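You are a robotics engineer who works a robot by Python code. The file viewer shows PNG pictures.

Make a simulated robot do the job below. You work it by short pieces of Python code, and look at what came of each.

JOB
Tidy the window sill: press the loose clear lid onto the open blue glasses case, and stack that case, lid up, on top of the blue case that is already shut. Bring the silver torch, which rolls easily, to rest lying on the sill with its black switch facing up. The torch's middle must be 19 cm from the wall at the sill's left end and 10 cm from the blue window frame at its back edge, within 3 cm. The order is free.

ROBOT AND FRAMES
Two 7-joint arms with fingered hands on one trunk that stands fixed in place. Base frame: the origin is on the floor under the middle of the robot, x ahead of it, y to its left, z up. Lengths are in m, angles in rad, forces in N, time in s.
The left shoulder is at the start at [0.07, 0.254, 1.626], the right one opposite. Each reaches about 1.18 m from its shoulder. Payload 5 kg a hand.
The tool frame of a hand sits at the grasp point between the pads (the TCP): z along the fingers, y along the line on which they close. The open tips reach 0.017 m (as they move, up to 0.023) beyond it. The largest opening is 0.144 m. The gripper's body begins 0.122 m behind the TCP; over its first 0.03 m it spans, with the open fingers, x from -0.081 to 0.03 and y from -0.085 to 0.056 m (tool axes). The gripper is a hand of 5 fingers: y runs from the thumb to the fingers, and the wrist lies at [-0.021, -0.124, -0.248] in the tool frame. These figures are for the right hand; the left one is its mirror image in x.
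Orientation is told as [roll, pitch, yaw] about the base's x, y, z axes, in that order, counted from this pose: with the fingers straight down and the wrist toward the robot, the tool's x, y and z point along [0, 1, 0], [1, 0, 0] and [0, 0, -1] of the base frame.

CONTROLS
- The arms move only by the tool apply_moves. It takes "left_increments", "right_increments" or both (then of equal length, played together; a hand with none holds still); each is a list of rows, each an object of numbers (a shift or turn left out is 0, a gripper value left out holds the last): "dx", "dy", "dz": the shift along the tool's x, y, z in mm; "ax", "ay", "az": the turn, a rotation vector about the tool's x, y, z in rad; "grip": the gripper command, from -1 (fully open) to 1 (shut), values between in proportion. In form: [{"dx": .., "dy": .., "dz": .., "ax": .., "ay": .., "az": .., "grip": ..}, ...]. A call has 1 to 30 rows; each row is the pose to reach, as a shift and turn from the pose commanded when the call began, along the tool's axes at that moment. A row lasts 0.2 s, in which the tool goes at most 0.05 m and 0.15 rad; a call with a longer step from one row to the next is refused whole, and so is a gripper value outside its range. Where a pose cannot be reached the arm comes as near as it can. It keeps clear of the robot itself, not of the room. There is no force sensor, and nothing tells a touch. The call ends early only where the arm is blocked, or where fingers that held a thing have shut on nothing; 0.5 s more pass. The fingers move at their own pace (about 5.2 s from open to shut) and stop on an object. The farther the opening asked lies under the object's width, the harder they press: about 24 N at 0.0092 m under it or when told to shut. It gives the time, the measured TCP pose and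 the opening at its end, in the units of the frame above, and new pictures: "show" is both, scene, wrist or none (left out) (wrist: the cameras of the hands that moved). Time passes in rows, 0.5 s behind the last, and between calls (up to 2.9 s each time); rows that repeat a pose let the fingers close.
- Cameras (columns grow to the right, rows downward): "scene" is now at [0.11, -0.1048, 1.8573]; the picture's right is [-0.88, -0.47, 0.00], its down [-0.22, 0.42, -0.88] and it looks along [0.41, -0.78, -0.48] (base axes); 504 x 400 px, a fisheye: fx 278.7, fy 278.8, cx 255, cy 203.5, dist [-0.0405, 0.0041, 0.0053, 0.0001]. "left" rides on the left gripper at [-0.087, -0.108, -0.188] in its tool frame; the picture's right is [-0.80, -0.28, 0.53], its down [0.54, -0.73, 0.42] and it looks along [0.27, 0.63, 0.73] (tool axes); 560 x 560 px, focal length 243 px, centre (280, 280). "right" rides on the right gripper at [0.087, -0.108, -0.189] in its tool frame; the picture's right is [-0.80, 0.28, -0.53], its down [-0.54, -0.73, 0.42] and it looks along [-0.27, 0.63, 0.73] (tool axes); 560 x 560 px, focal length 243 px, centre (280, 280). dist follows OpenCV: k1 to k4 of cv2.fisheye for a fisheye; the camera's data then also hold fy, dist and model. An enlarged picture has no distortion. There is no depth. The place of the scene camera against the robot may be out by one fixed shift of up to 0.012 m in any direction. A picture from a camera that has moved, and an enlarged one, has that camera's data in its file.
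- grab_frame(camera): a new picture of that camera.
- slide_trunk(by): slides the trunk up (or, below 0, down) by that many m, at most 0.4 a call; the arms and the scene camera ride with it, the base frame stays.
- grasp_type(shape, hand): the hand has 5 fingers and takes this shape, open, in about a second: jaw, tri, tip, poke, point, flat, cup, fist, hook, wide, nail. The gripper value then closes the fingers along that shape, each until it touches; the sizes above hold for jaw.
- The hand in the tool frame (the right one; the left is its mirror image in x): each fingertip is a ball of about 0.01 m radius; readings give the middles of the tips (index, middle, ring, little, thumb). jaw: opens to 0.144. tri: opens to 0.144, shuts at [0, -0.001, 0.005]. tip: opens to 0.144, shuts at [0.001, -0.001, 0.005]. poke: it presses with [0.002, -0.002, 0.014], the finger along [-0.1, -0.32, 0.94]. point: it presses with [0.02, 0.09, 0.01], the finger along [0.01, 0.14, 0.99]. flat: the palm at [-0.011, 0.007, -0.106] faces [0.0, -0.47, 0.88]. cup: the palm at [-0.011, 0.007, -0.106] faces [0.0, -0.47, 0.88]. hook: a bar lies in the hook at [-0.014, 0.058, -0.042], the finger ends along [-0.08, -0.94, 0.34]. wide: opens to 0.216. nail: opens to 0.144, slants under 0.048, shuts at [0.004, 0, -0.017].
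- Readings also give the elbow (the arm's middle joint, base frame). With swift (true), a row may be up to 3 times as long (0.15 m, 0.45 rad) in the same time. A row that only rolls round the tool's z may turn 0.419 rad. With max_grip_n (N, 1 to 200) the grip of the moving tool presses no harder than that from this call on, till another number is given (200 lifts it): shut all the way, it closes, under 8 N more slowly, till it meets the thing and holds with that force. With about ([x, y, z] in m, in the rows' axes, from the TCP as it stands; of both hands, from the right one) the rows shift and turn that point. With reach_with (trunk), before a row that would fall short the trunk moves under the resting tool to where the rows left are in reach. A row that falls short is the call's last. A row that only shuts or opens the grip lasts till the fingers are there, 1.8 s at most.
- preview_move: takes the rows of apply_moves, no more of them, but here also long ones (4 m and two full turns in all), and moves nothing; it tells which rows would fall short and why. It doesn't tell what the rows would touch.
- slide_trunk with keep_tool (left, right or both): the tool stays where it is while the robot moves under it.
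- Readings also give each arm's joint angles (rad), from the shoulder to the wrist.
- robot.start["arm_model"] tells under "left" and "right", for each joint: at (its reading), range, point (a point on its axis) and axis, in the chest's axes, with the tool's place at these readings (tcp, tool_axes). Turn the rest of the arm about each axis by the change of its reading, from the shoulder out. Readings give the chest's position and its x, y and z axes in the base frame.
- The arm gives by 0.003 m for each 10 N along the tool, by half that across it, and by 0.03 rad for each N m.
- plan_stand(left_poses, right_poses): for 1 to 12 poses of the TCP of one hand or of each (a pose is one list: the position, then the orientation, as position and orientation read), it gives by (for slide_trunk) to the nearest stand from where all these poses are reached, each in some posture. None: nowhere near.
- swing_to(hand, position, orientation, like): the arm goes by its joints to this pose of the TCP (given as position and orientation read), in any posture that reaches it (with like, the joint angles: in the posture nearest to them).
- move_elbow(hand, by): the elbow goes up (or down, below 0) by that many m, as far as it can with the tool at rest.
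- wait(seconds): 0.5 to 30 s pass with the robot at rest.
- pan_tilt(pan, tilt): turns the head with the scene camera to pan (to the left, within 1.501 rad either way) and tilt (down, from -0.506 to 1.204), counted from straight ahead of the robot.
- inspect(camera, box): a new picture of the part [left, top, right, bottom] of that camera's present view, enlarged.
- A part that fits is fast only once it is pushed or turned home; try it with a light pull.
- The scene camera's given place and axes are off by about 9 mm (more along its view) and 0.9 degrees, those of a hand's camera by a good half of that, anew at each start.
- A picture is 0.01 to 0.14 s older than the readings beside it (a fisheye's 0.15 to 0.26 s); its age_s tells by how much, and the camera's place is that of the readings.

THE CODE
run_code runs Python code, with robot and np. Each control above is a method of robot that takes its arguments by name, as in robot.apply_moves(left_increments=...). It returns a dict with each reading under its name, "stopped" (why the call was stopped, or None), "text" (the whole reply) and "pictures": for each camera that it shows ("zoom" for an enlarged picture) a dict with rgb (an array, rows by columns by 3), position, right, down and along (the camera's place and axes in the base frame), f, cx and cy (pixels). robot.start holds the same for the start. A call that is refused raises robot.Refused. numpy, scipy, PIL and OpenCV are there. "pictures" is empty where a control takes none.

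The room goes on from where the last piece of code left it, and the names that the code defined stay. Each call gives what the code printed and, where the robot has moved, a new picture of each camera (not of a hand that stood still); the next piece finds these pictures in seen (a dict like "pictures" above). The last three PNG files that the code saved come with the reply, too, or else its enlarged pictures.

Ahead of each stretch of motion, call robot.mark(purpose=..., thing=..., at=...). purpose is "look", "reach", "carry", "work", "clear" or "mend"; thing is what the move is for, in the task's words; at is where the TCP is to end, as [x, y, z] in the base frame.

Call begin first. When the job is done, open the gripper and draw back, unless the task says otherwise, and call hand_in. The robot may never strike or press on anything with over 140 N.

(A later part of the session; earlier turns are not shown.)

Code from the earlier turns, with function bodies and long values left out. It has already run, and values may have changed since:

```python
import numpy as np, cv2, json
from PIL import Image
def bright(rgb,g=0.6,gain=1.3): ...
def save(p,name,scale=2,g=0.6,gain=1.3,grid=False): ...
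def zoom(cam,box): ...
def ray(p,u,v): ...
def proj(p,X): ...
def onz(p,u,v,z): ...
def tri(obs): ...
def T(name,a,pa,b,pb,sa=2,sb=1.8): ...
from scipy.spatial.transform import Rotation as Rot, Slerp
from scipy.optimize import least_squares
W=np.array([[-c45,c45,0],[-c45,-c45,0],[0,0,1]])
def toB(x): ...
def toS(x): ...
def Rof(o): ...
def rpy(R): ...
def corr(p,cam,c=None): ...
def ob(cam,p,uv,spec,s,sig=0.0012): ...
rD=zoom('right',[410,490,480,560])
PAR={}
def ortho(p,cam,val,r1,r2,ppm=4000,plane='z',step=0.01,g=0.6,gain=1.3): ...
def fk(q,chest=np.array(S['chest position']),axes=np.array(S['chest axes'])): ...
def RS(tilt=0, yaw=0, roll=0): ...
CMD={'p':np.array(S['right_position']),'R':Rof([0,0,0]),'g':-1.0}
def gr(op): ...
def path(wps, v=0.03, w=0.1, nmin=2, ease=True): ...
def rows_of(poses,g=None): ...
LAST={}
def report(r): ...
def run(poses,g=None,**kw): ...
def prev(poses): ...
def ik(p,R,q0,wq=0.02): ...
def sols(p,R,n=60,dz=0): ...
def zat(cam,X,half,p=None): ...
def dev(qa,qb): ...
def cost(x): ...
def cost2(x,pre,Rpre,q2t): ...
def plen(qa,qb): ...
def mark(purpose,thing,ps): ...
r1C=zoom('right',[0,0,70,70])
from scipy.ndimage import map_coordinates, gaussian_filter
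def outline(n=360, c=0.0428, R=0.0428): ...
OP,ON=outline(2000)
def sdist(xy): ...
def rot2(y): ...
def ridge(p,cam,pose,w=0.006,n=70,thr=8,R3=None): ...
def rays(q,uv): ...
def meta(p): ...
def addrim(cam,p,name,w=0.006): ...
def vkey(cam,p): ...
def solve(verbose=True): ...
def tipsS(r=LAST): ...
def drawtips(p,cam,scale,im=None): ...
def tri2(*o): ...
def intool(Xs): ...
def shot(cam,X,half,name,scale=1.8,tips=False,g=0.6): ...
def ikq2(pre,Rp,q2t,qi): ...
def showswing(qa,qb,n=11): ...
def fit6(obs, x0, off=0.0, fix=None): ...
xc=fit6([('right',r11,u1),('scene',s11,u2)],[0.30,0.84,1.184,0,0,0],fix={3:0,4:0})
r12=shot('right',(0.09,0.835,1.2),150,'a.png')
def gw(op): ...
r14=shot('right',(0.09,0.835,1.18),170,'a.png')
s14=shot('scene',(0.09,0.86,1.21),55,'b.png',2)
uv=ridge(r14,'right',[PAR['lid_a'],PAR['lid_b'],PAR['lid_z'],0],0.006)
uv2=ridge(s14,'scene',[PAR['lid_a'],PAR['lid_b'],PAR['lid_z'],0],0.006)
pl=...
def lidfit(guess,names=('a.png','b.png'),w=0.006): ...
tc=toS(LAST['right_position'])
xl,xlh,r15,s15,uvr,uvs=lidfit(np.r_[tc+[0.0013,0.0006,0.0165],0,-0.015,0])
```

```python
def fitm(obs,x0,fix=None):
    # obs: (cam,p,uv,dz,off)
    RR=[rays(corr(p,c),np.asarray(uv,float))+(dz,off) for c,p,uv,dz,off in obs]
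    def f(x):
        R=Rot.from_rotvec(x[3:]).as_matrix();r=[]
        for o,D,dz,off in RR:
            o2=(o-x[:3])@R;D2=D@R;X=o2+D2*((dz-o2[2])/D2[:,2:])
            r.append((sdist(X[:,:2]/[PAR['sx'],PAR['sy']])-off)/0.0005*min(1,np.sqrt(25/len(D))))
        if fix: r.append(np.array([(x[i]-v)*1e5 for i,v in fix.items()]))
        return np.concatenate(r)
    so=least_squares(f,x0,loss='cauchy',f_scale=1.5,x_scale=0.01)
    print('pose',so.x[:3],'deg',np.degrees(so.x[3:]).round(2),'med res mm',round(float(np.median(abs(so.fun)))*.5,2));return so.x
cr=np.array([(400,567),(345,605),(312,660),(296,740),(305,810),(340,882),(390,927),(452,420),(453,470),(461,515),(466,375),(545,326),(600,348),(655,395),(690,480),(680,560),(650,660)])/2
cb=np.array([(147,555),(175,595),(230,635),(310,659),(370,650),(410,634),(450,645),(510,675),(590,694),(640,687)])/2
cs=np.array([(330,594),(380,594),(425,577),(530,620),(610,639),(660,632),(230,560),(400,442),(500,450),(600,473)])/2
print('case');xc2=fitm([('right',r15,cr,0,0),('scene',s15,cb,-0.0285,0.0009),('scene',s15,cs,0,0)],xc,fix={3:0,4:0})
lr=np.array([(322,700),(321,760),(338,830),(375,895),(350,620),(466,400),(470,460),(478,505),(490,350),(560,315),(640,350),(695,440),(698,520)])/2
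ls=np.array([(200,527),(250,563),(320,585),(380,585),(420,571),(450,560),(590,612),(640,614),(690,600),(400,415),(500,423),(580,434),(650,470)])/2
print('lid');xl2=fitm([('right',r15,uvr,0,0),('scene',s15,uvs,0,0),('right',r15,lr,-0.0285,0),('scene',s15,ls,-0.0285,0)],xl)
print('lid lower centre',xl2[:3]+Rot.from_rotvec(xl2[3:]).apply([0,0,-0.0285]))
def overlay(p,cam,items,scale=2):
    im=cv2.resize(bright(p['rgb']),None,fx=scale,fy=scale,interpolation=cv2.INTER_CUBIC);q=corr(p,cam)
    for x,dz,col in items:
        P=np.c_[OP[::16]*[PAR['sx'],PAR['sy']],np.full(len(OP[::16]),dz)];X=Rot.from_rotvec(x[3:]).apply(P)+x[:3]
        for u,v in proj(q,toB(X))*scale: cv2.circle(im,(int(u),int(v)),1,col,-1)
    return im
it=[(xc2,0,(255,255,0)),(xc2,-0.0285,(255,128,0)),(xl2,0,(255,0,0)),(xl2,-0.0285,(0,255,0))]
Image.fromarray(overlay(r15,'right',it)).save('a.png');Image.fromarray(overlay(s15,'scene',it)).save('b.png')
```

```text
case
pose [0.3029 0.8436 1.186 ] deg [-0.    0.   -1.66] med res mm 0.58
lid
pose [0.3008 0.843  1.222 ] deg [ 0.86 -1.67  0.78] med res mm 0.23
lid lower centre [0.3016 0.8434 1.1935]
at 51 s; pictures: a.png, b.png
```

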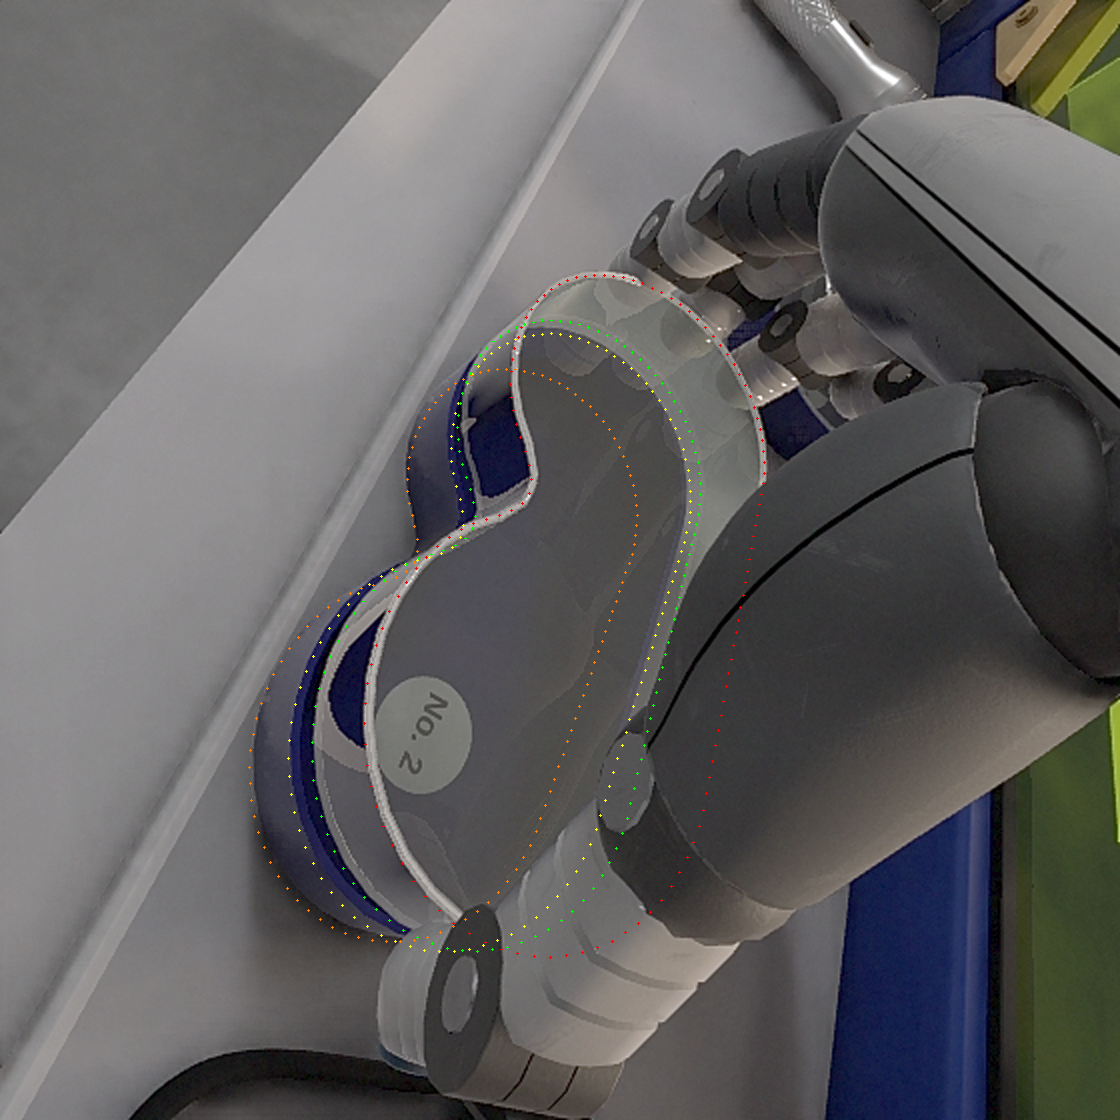

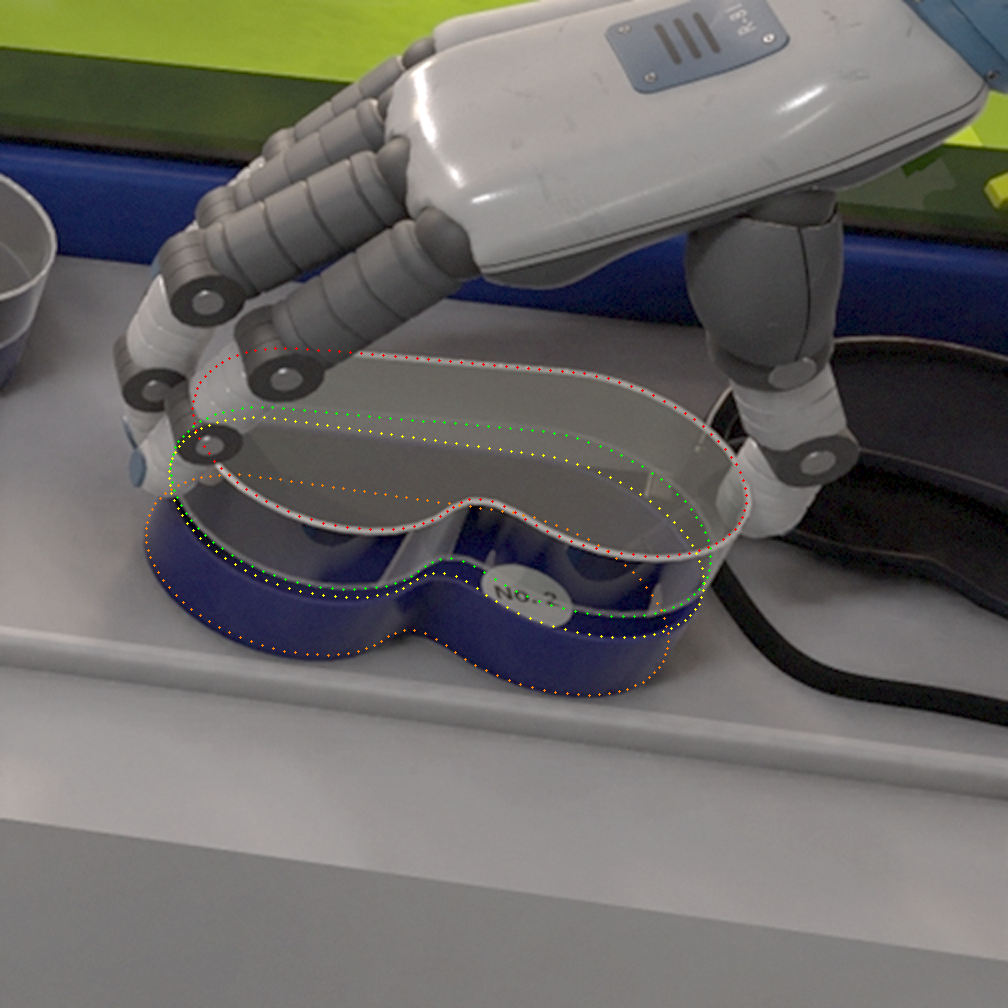

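```python
def blueedge(p,cam,x,dz,sel,w=0.004,n=160):
    q=corr(p,cam);rgb=p['rgb'].astype(float);g=gaussian_filter((rgb[...,2]-rgb[...,1])/(rgb.sum(2)+20),0.8)
    P,N=outline(n);P=P*[PAR['sx'],PAR['sy']];ts=np.arange(-w,w,0.0001);out=[]
    for pp,nn in zip(P,N):
        if not sel(pp,nn): continue
        X=Rot.from_rotvec(x[3:]).apply(np.c_[pp+ts[:,None]*nn,np.full(len(ts),dz)])+x[:3];uv=proj(q,toB(X))
        v=gaussian_filter(map_coordinates(g,(uv-0.5).T[::-1],order=1),3);d=-np.gradient(v);i=d.argmax()
        if 3<i<len(d)-4 and v[:i].max()-v[i:].min()>0.015: out.append(uv[i])
    return np.array(out)
r16=zoom('right',[180,255,380,455])
x0=xc2.copy();x0[5]=0
eb_r=blueedge(r16,'right',x0,-0.0285,lambda p,n:n[1]<-0.3 and -0.06<p[0]);eb_s=blueedge(s15,'scene',x0,-0.0285,lambda p,n:n[1]<-0.3 and p[0]<0.07)
print(len(eb_r),len(eb_s))
xc3=fitm([('right',r16,eb_r,-0.0285,0.0007),('scene',s15,eb_s,-0.0285,0.0007),('right',r15,cr[:11],0,0),('scene',s15,cs,0,0)],x0,fix={3:0,4:0})
it=[(xc3,0,(255,255,0)),(xc3,-0.0285,(255,128,0)),(xl2,0,(255,0,0)),(xl2,-0.0285,(0,255,0))]
Image.fromarray(overlay(r16,'right',it)).save('a.png');Image.fromarray(overlay(s15,'scene',it)).save('b.png')
```

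```text
59 65
pose [0.3016 0.8432 1.1858] deg [ 0.    0.   -0.47] med res mm 0.4
at 51 s; pictures: a.png, b.png
```

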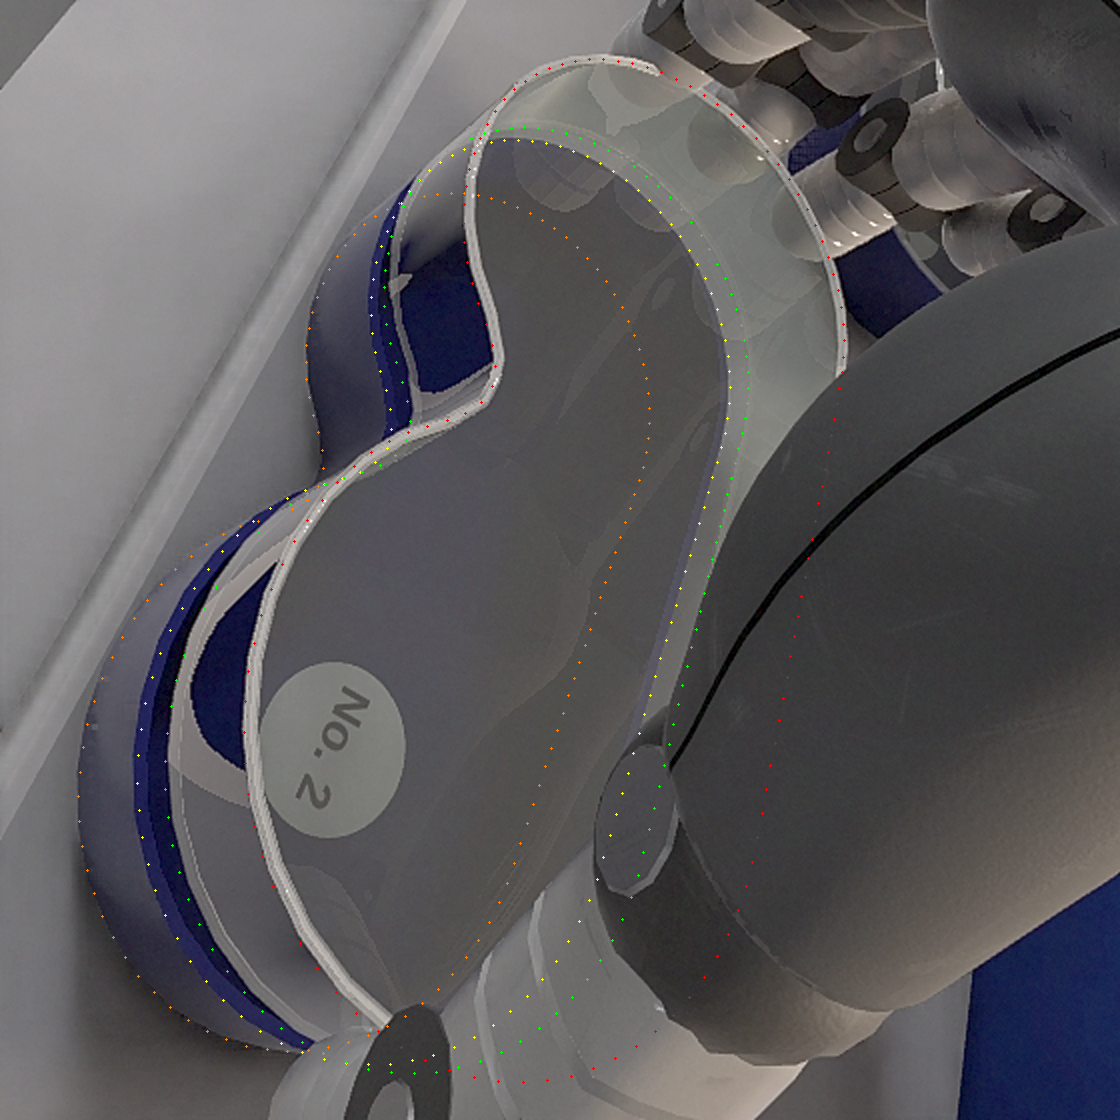

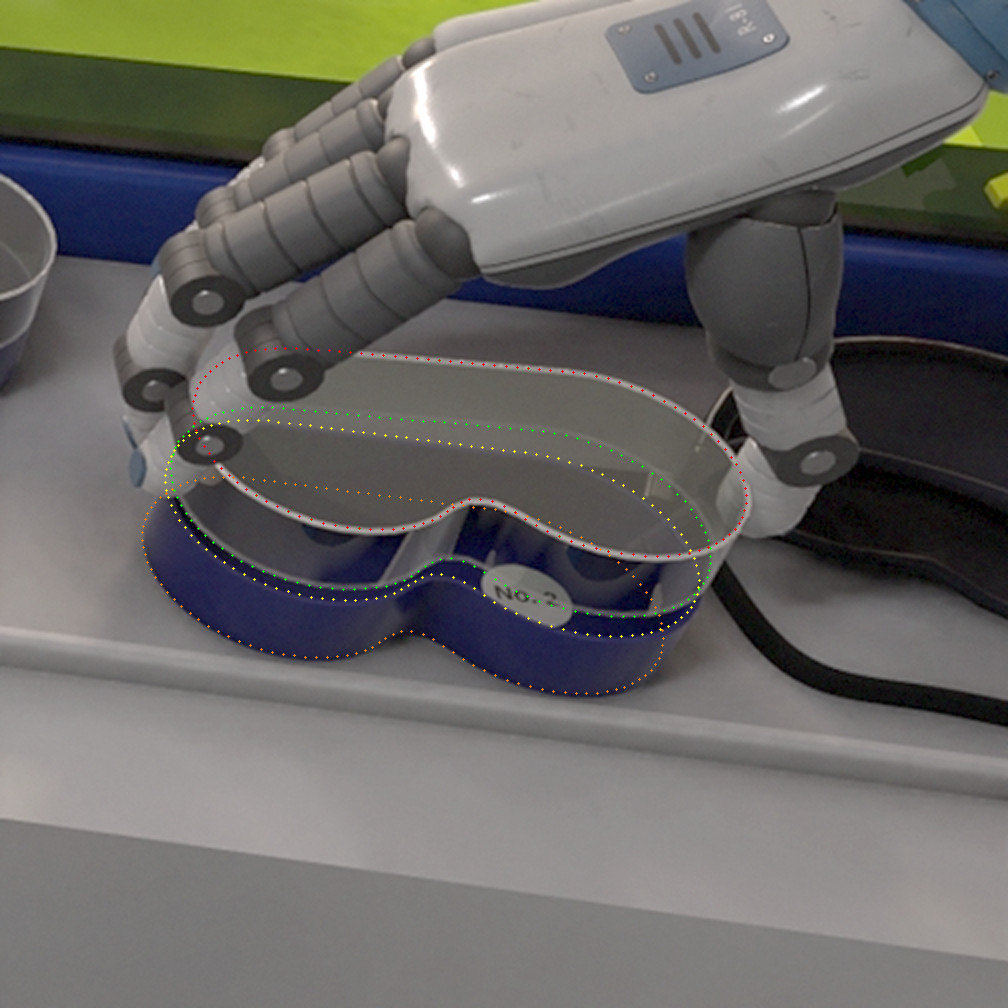

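```python
dR=Rot.from_rotvec(np.radians([-0.7,1.8,-1.0])).as_matrix()
piv=np.array([0.3016,0.8434,1.1935]);tc=toS(LAST['right_position'])
pc=toS(CMD['p'])+(dR@(tc-piv)-(tc-piv));Rl=W@dR@W.T@CMD['R']
mark('carry','loose clear lid',pc-[0,0,0.008])
pl=[(toB(pc-[0,0,0.002]),Rl),(toB(pc-[0,0,0.0055]),Rl),(toB(pc-[0,0,0.008]),Rl)]
r=run(pl);print(tipsS())
xl,xlh,r17,s17,uvr,uvs=lidfit(np.r_[0.3016,0.8432,1.2143,0,0,0])
```

```text
t 52.1 stopped None | TCP(sill) [0.3007 0.8408 1.2007] err mm [ 0.3 -2.4  0.6] rot err deg(sill) [ 0.14  0.02 -0.04] open 0.1642
 q [-0.375, 0.871, 0.916, 1.449, 1.534, -1.723, -1.325] elbow(sill) [0.455  0.4354 1.3563] chest [0.0051, -0.0063, 1.6263]
 tips [[0.0089, 0.0937, -0.0023], [-0.0152, 0.0918, 0.0014], [-0.0388, 0.0843, -0.0018], [-0.0621, 0.0823, -0.028], [0.0003, -0.0914, -0.0036]]
[[0.2073 0.8304 1.2061]
 [0.2087 0.8545 1.2021]
 [0.2159 0.8782 1.2048]
 [0.2183 0.9018 1.2308]
 [0.3922 0.8421 1.2014]]
pose [0.3012 0.8429 1.2158] deg [-0.12  0.08 -0.44] med res mm 0.26 n 166
pose [0.3013 0.8429 1.2158] deg [-0.08  0.14 -0.42] med res mm 0.23 n 147
hand only
pose [0.3011 0.8429 1.2159] deg [-0.6   0.01 -0.44] med res mm 0.2 n 62
at 52 s; pictures: scene, right, a.png, b.png
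```

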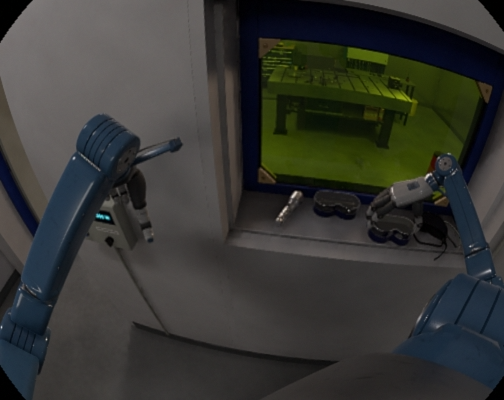

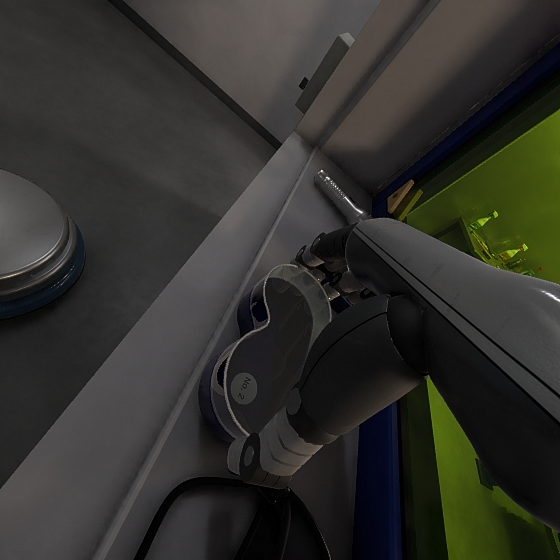

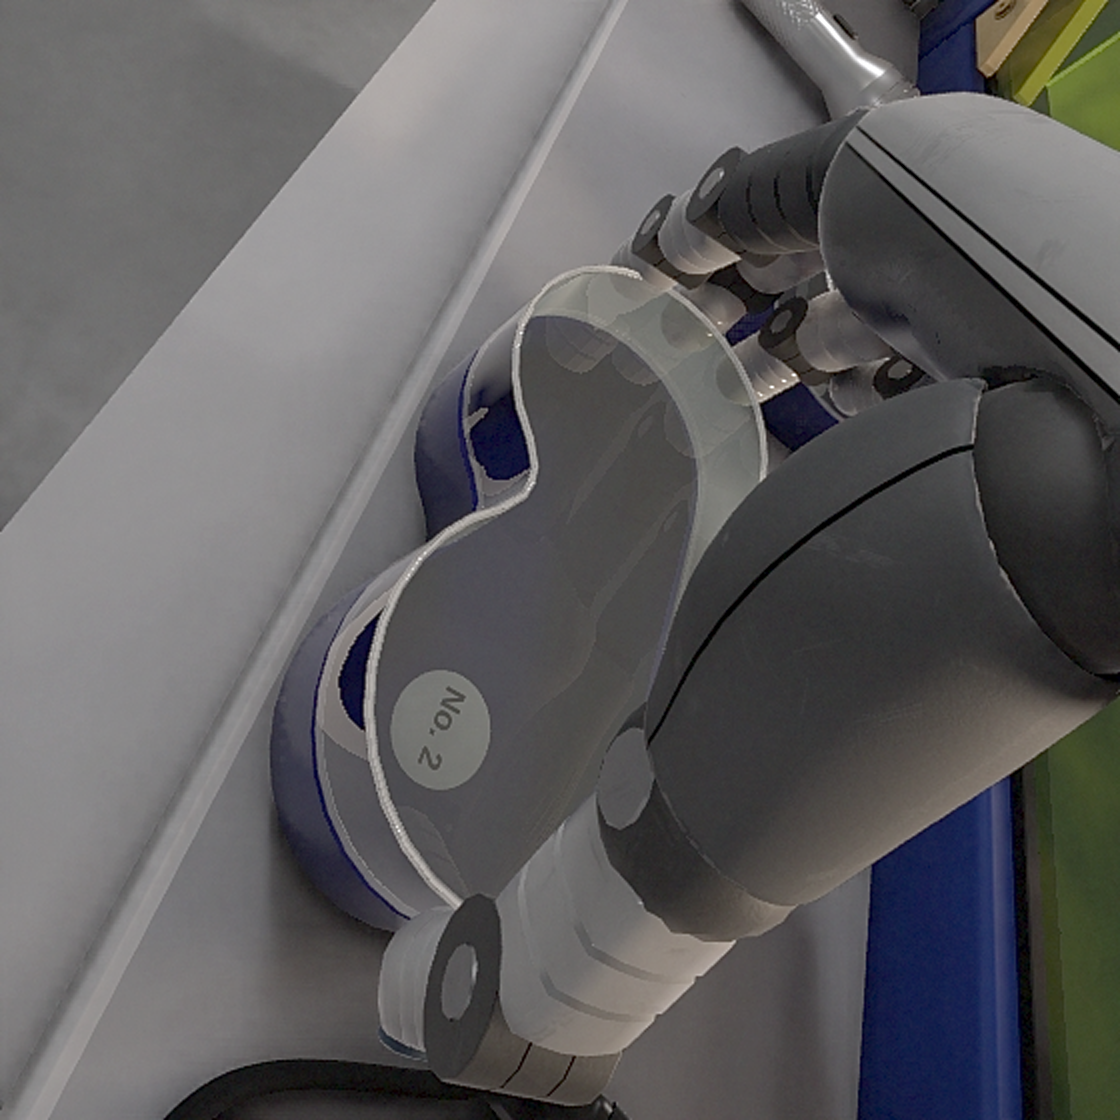

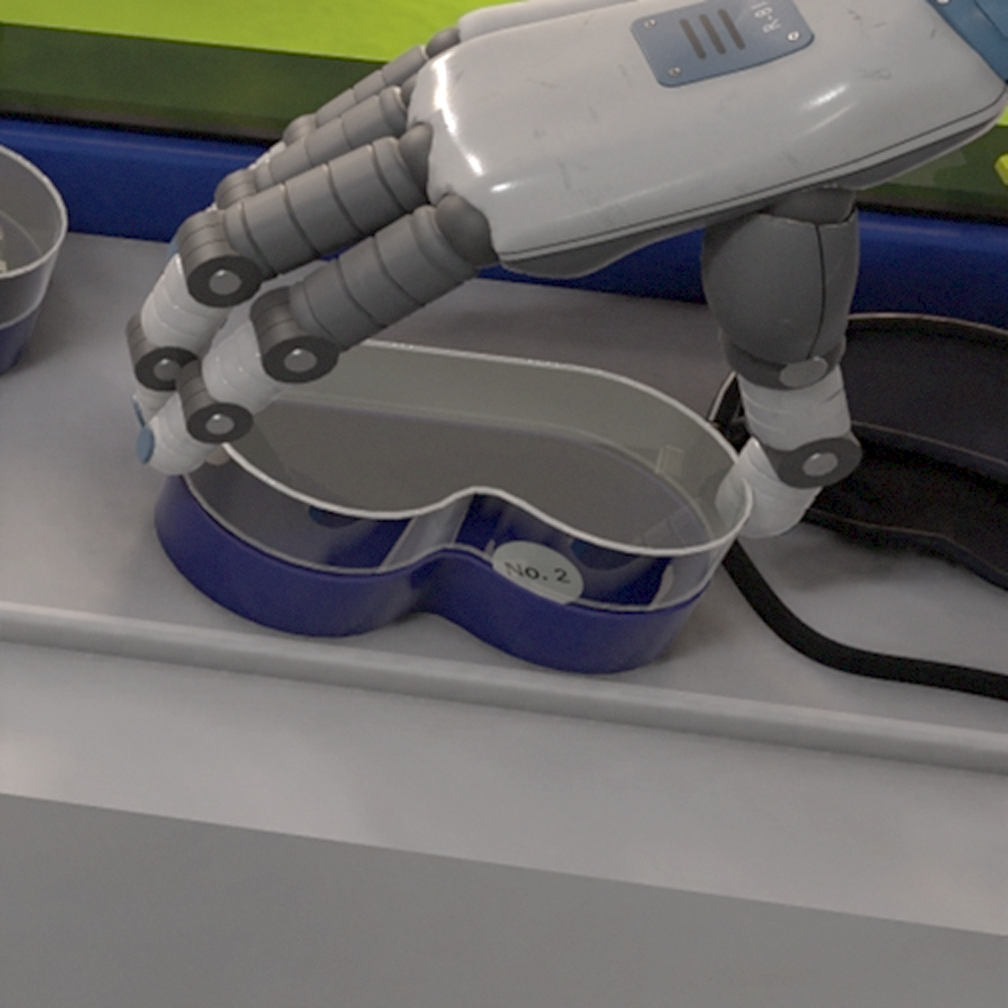

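```python
pc=toS(CMD['p']);pcontact=pc.copy()
mark('work','loose clear lid',pc-[0,0,0.009])
pl=[(toB(pc-[0,0,d]),Rl) for d in (0.002,0.0045,0.007,0.009)]
r=run(pl);print(tipsS())
xl,xlh,r18,s18,uvr,uvs=lidfit(np.r_[0.3016,0.8432,1.2143,0,0,0])
```

```text
t 53.4 stopped None | TCP(sill) [0.3005 0.8417 1.1972] err mm [ 0.1 -1.4  6.1] rot err deg(sill) [ 0.54 -0.09 -0.17] open 0.164
 q [-0.372, 0.869, 0.909, 1.442, 1.529, -1.716, -1.333] elbow(sill) [0.4541 0.4363 1.3567] chest [0.0058, -0.0038, 1.6258]
 tips [[0.0089, 0.0937, -0.0023], [-0.0153, 0.0924, 0.0005], [-0.0388, 0.0843, -0.0018], [-0.0621, 0.0823, -0.028], [0.0003, -0.0914, -0.0036]]
[[0.2071 0.8315 1.2023]
 [0.2079 0.8557 1.1994]
 [0.2158 0.8793 1.2015]
 [0.2182 0.9027 1.2275]
 [0.392  0.8428 1.1981]]
pose [0.3005 0.8437 1.2127] deg [-0.09  0.13 -0.38] med res mm 0.21 n 164
pose [0.3007 0.8437 1.2127] deg [-0.04  0.21 -0.34] med res mm 0.21 n 152
hand only
pose [0.3008 0.8437 1.2134] deg [-0.51 -0.11 -0.4 ] med res mm 0.19 n 63
at 53 s; pictures: scene, right, a.png, b.png
```

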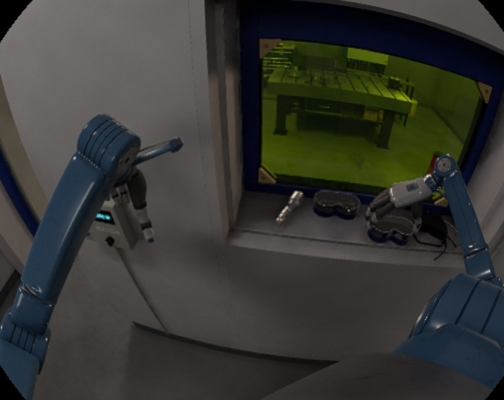

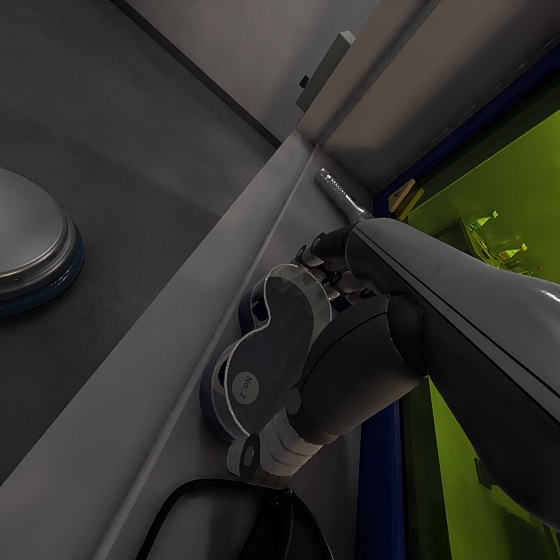

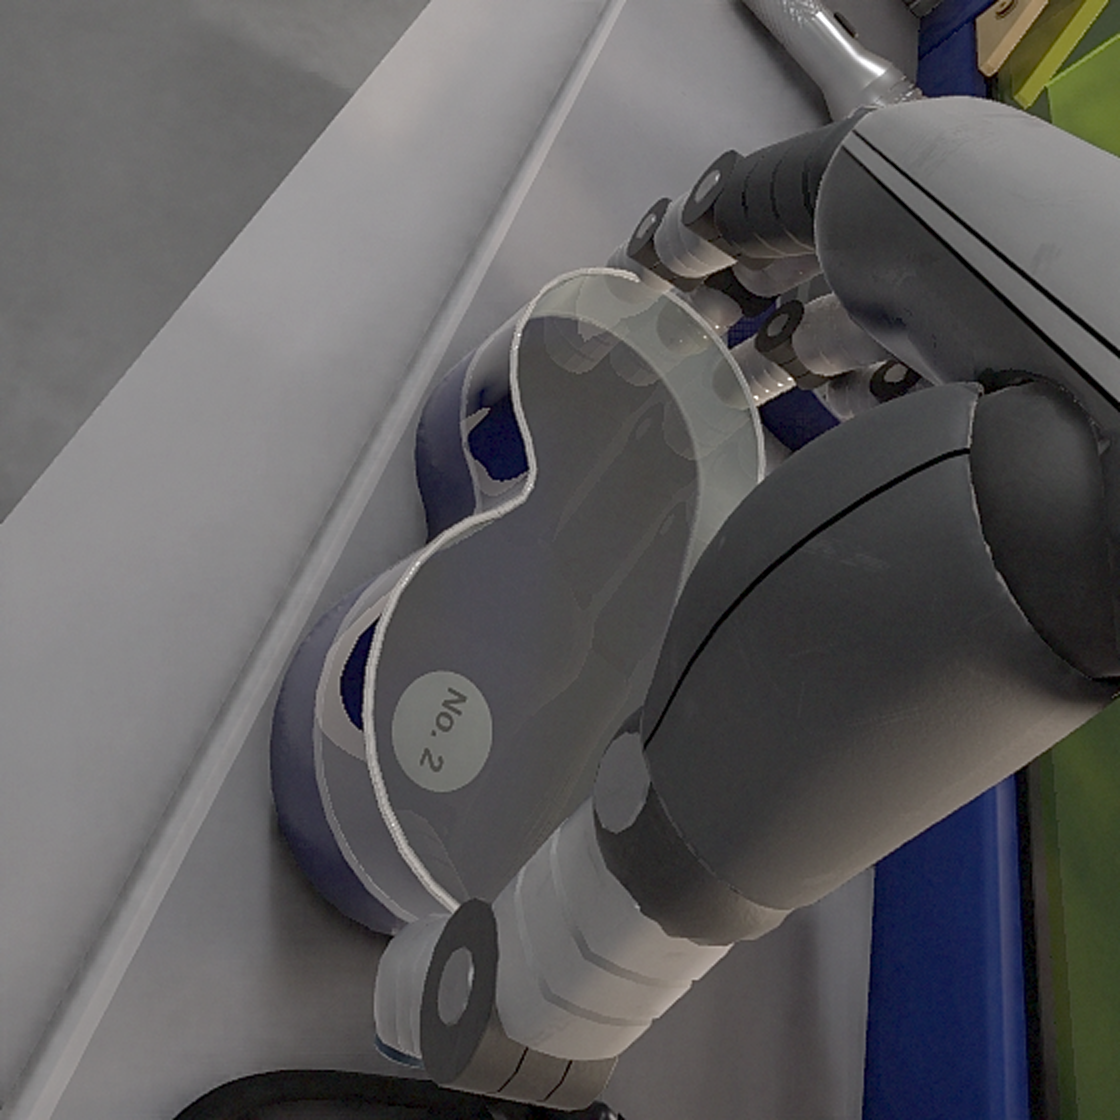

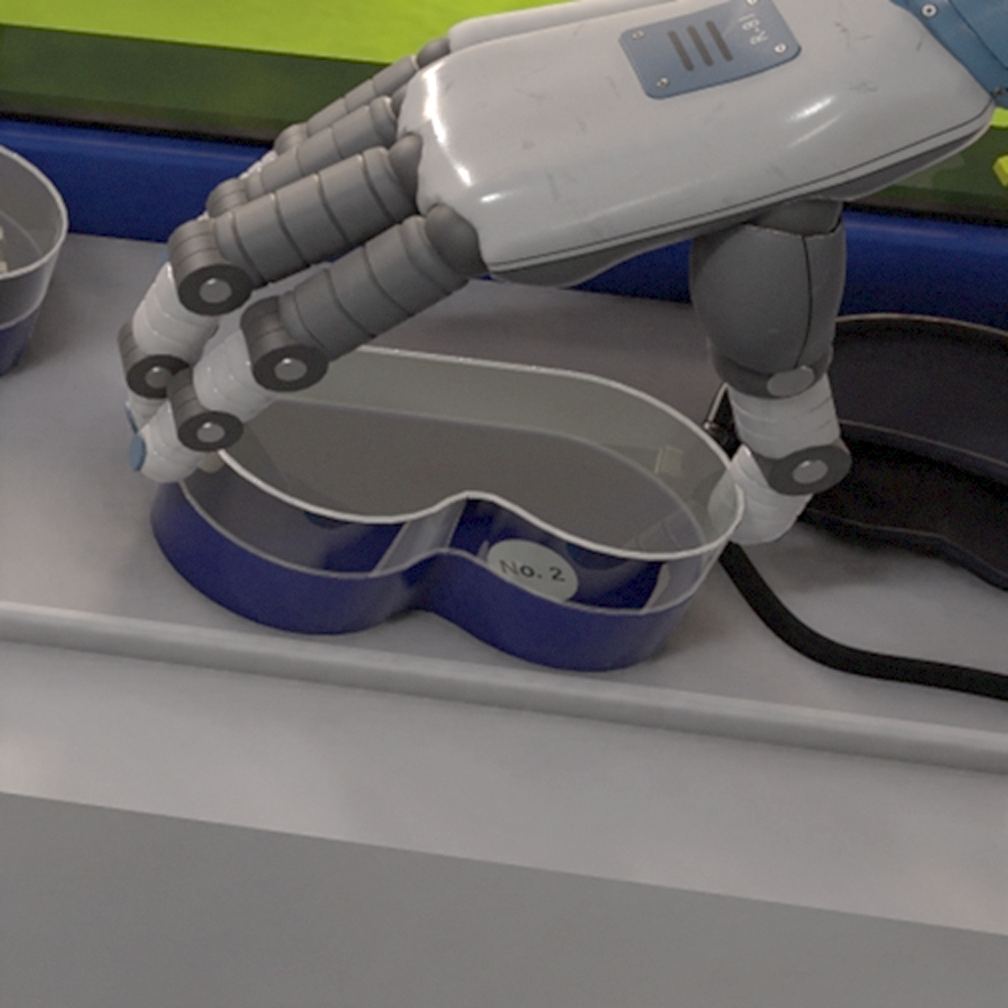

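```python
pc=toS(CMD['p'])
mark('work','loose clear lid',pc+[0,0,0.022])
r=run(path([(pc+[0,0,0.022],Rl)],v=0.009));print(tipsS())
tc=toS(LAST['right_position'])
xl,xlh,r19,s19,uvr,uvs=lidfit(np.r_[tc+[0.0003,0.002,0.015],0,0,0])
```

```text
t 54.9 stopped None | TCP(sill) [0.3024 0.8417 1.2147] err mm [ 2.  -1.4  1.6] rot err deg(sill) [ 0.2  -0.04  0.01] open 0.1638
 q [-0.375, 0.88, 0.932, 1.459, 1.539, -1.738, -1.309] elbow(sill) [0.4545 0.4371 1.3622] chest [0.0063, -0.0065, 1.6259]
 tips [[0.0089, 0.0937, -0.0023], [-0.0152, 0.0915, 0.0011], [-0.0388, 0.0843, -0.0018], [-0.0621, 0.0823, -0.028], [0.0003, -0.0914, -0.0036]]
[[0.2089 0.8312 1.22  ]
 [0.2106 0.8553 1.2163]
 [0.2175 0.8791 1.2188]
 [0.2199 0.9026 1.2447]
 [0.3938 0.8431 1.2155]]
pose [0.3026 0.8432 1.2285] deg [-0.68 -0.34 -0.08] med res mm 0.39 n 168
pose [0.3026 0.8429 1.2289] deg [-0.59 -0.49 -0.37] med res mm 0.3 n 139
hand only
pose [0.3019 0.8432 1.2272] deg [-0.61  0.14 -0.22] med res mm 0.17 n 61
at 55 s; pictures: scene, right, a.png, b.png
```

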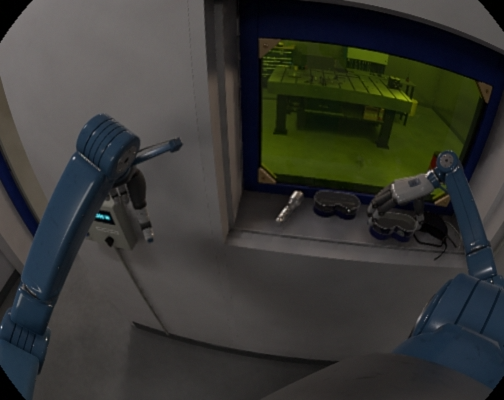

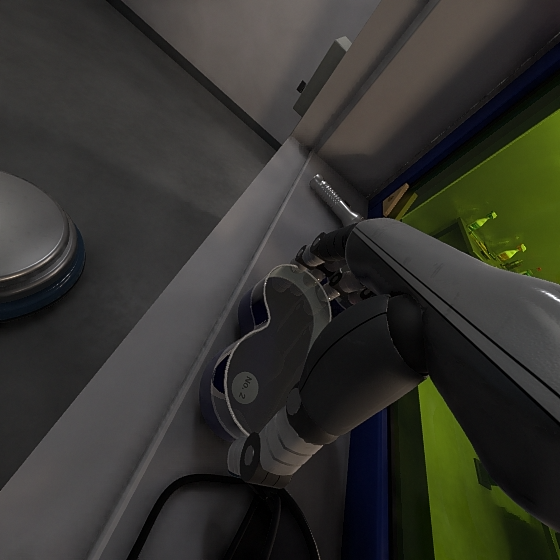

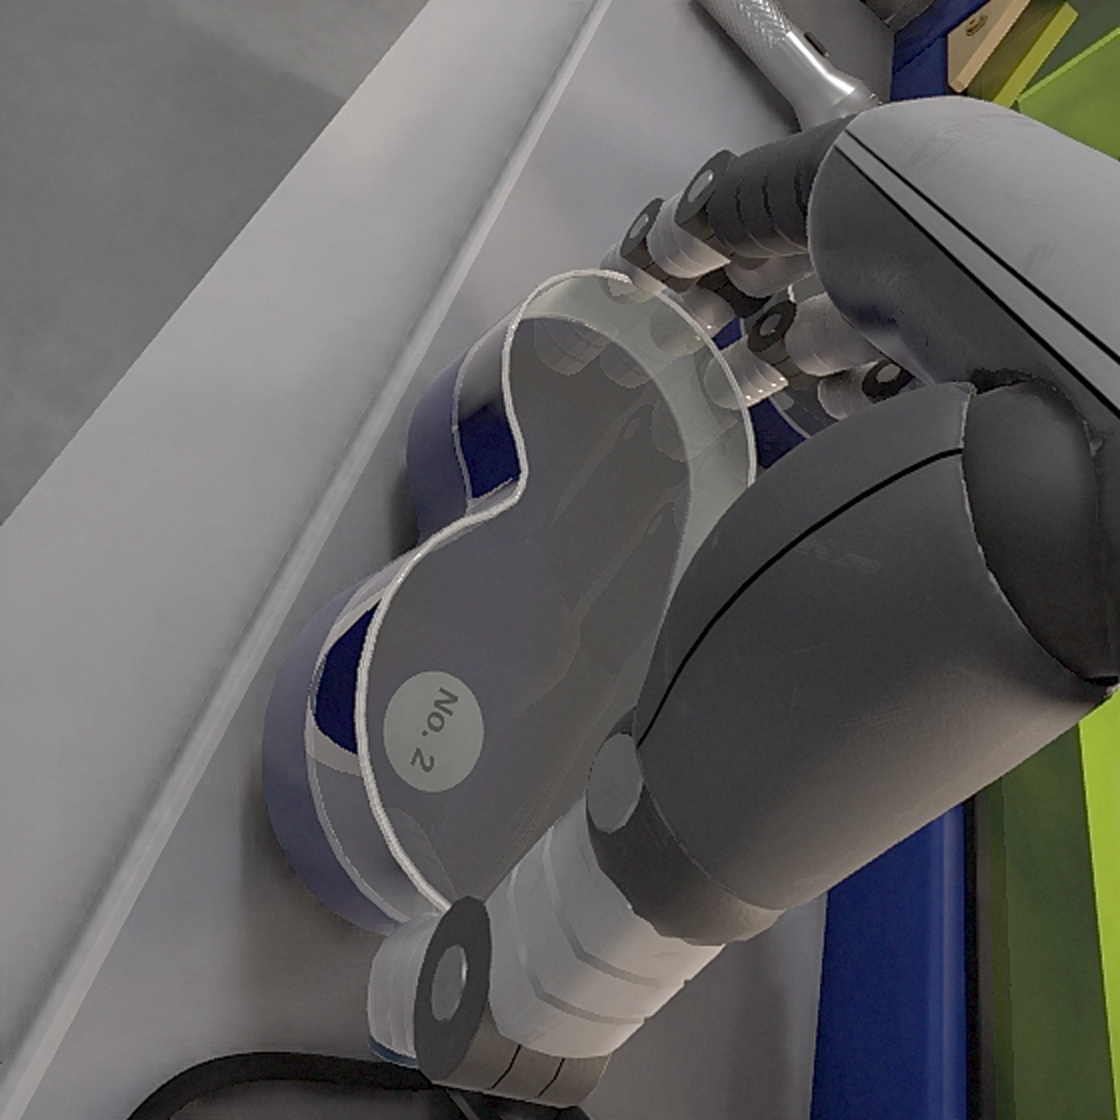

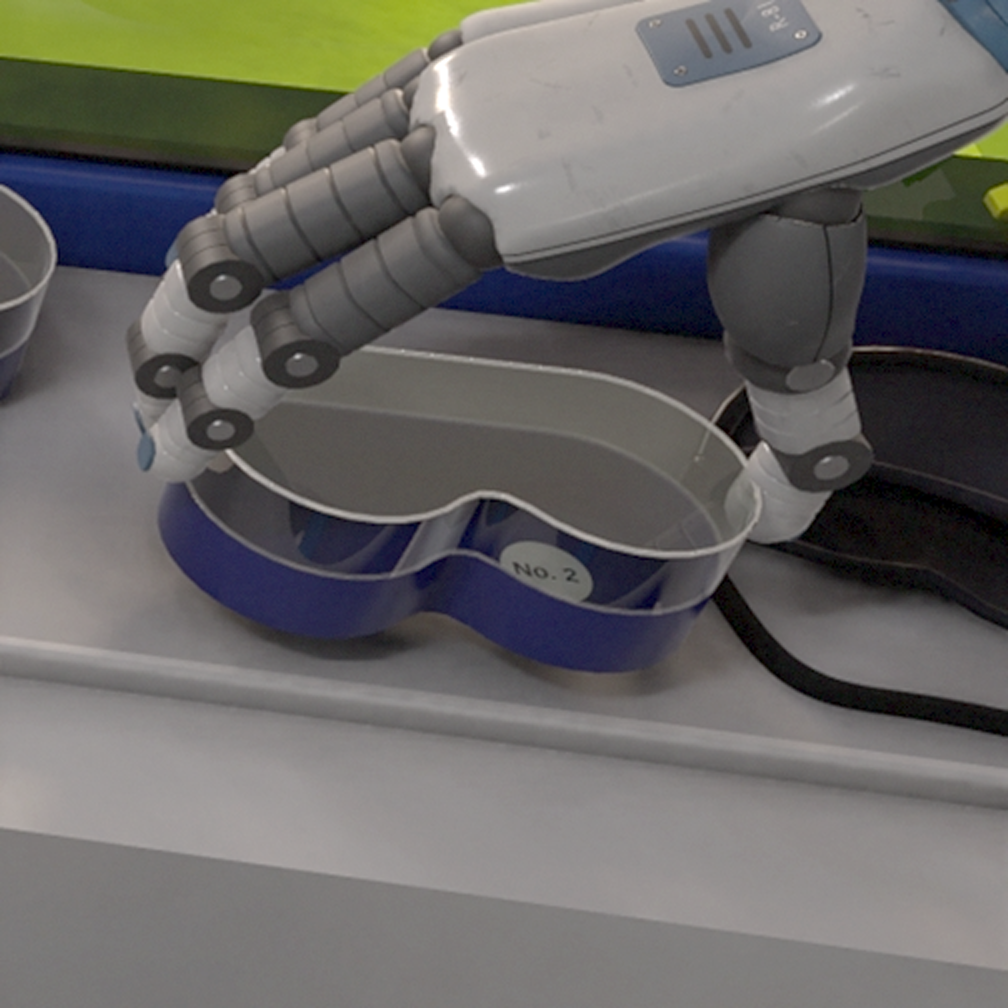

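```python
q=corr(r1C,'right')
z=1.2085
for uv in((147,139),(202,128),(345,99),(408,90)): print(toS(onz(q,*uv,z)))
q=corr(rD,'right')
for uv in((238,306),(262,264),(322,152),(345,97)): print(toS(onz(q,uv[0]/1.8,uv[1]/1.8,z)))
# hand extent toward the window for several leans
pts=np.array([[-0.072,0.082,-0.028],[-0.074,0.08,-0.07],[-0.082,0.02,-0.10],[-0.082,-0.04,-0.14],[-0.09,-0.124,-0.248]])
for lean in (0,10,20,25):
    R=Rot.from_rotvec(W[:,0]*np.radians(lean)).as_matrix()@Rl
    print(lean,(0.938+toS(pts@R.T)[:,1]).round(3))
```

```text
[-0.1321  1.0016  1.2085]
[-0.1322  1.0097  1.2085]
[-0.1326  1.032   1.2085]
[-0.1322  1.0418  1.2085]
[0.5316 1.0005 1.2085]
[0.5319 1.0088 1.2085]
[0.5323 1.0308 1.2085]
[0.5316 1.0408 1.2085]
0 [1.009 1.011 1.021 1.022 1.033]
10 [1.003 0.998 1.002 0.997 0.989]
20 [0.994 0.983 0.982 0.97  0.944]
25 [0.99  0.974 0.971 0.956 0.922]
at 55 s; pictures: none, as the robot has not moved
```

```python
pc=toS(CMD['p']);pd=np.r_[pc[:2],1.1975]
Rs=Rot.from_rotvec(W[:,0]*np.radians(20)).as_matrix()@Rl
pv=np.array([-0.0015,0,-0.002])
pg=pd+toS(Rl@pv)-toS(Rs@pv)-[0,0,0.004]
ex=[(toB(p),R) for p,R in [(pd,Rl),(pg,Rs),(pg+[0,0,0.08],Rs),((0.10,0.94,1.27),Rs),((0.10,0.94,1.25),Rs),((0.10,0.92,1.31),Rs),((0.12,0.74,1.36),Rs)]]
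t=robot.preview_move(right_increments=rows_of(ex))['text'];print(t)
assert 'every row' in t
mark('carry','open blue glasses case',pd)
r=run(path([(pd,Rl)],v=0.009))
mark('reach','open blue glasses case',pg)
r=run([(toB(pd),Rl)],[gw(0.183)])
r=run(path([(pg,Rs)],w=0.10));print(tipsS())
xl,xlh,r20,s20,uvr,uvs=lidfit(np.r_[0.3016,0.8432,1.213,0,0,0])
```

```text
every row is in reach
right fingertips at the last pose, as now bent (base frame): [[0.494, -0.532, 1.362], [0.51, -0.55, 1.367], [0.521, -0.57, 1.377], [0.527, -0.582, 1.41], [0.373, -0.672, 1.362]]
t 56.2 stopped None | TCP(sill) [0.2998 0.8403 1.1979] err mm [-0.6 -2.9  0.4] rot err deg(sill) [ 0.03 -0.16  0.08] open 0.1637
 q [-0.372, 0.869, 0.913, 1.445, 1.529, -1.723, -1.328] elbow(sill) [0.4545 0.4361 1.3548] chest [0.0061, -0.006, 1.6259]
 tips [[0.0089, 0.0937, -0.0023], [-0.015, 0.0923, 0.0011], [-0.0388, 0.0843, -0.0018], [-0.0621, 0.0823, -0.028], [0.0003, -0.0914, -0.0036]]
t 57.5 stopped None | TCP(sill) [0.2999 0.8404 1.1977] err mm [-0.5 -2.8  0.2] rot err deg(sill) [-0.09  0.01 -0.09] open 0.1831
 q [-0.372, 0.869, 0.913, 1.443, 1.531, -1.724, -1.328] elbow(sill) [0.4545 0.4361 1.3548] chest [0.0061, -0.0061, 1.6259]
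 tips [[0.0092, 0.1014, -0.0087], [-0.0159, 0.102, -0.0086], [-0.0393, 0.1004, -0.012], [-0.0617, 0.0974, -0.0407], [-0.0007, -0.103, -0.0083]]
t 59.0 stopped None | TCP(sill) [0.3011 0.8415 1.194 ] err mm [ 0.7 -2.5  0.9] rot err deg(sill) [-0.09 -0.17  0.26] open 0.1832
 q [-0.438, 0.686, 1.038, 1.679, 1.419, -1.545, -1.504] elbow(sill) [0.4497 0.3626 1.3069] chest [0.0059, -0.0062, 1.6256]
 tips [[0.0092, 0.1014, -0.0087], [-0.0159, 0.102, -0.0086], [-0.0386, 0.1029, -0.0134], [-0.0617, 0.0974, -0.0407], [-0.0007, -0.103, -0.0083]]
[[0.2002 0.8267 1.2013]
 [0.1991 0.8504 1.2095]
 [0.1978 0.8702 1.2215]
 [0.2036 0.8832 1.2548]
 [0.4042 0.8426 1.1999]]
pose [0.3007 0.8431 1.2127] deg [-0.46 -0.2   0.15] med res mm 0.28 n 169
pose [0.3007 0.843  1.2128] deg [-0.37 -0.22  0.14] med res mm 0.26 n 144
hand only
pose [0.3006 0.8428 1.2127] deg [-0.23 -0.25  0.28] med res mm 0.2 n 72
at 59 s; pictures: scene, right, a.png, b.png
```

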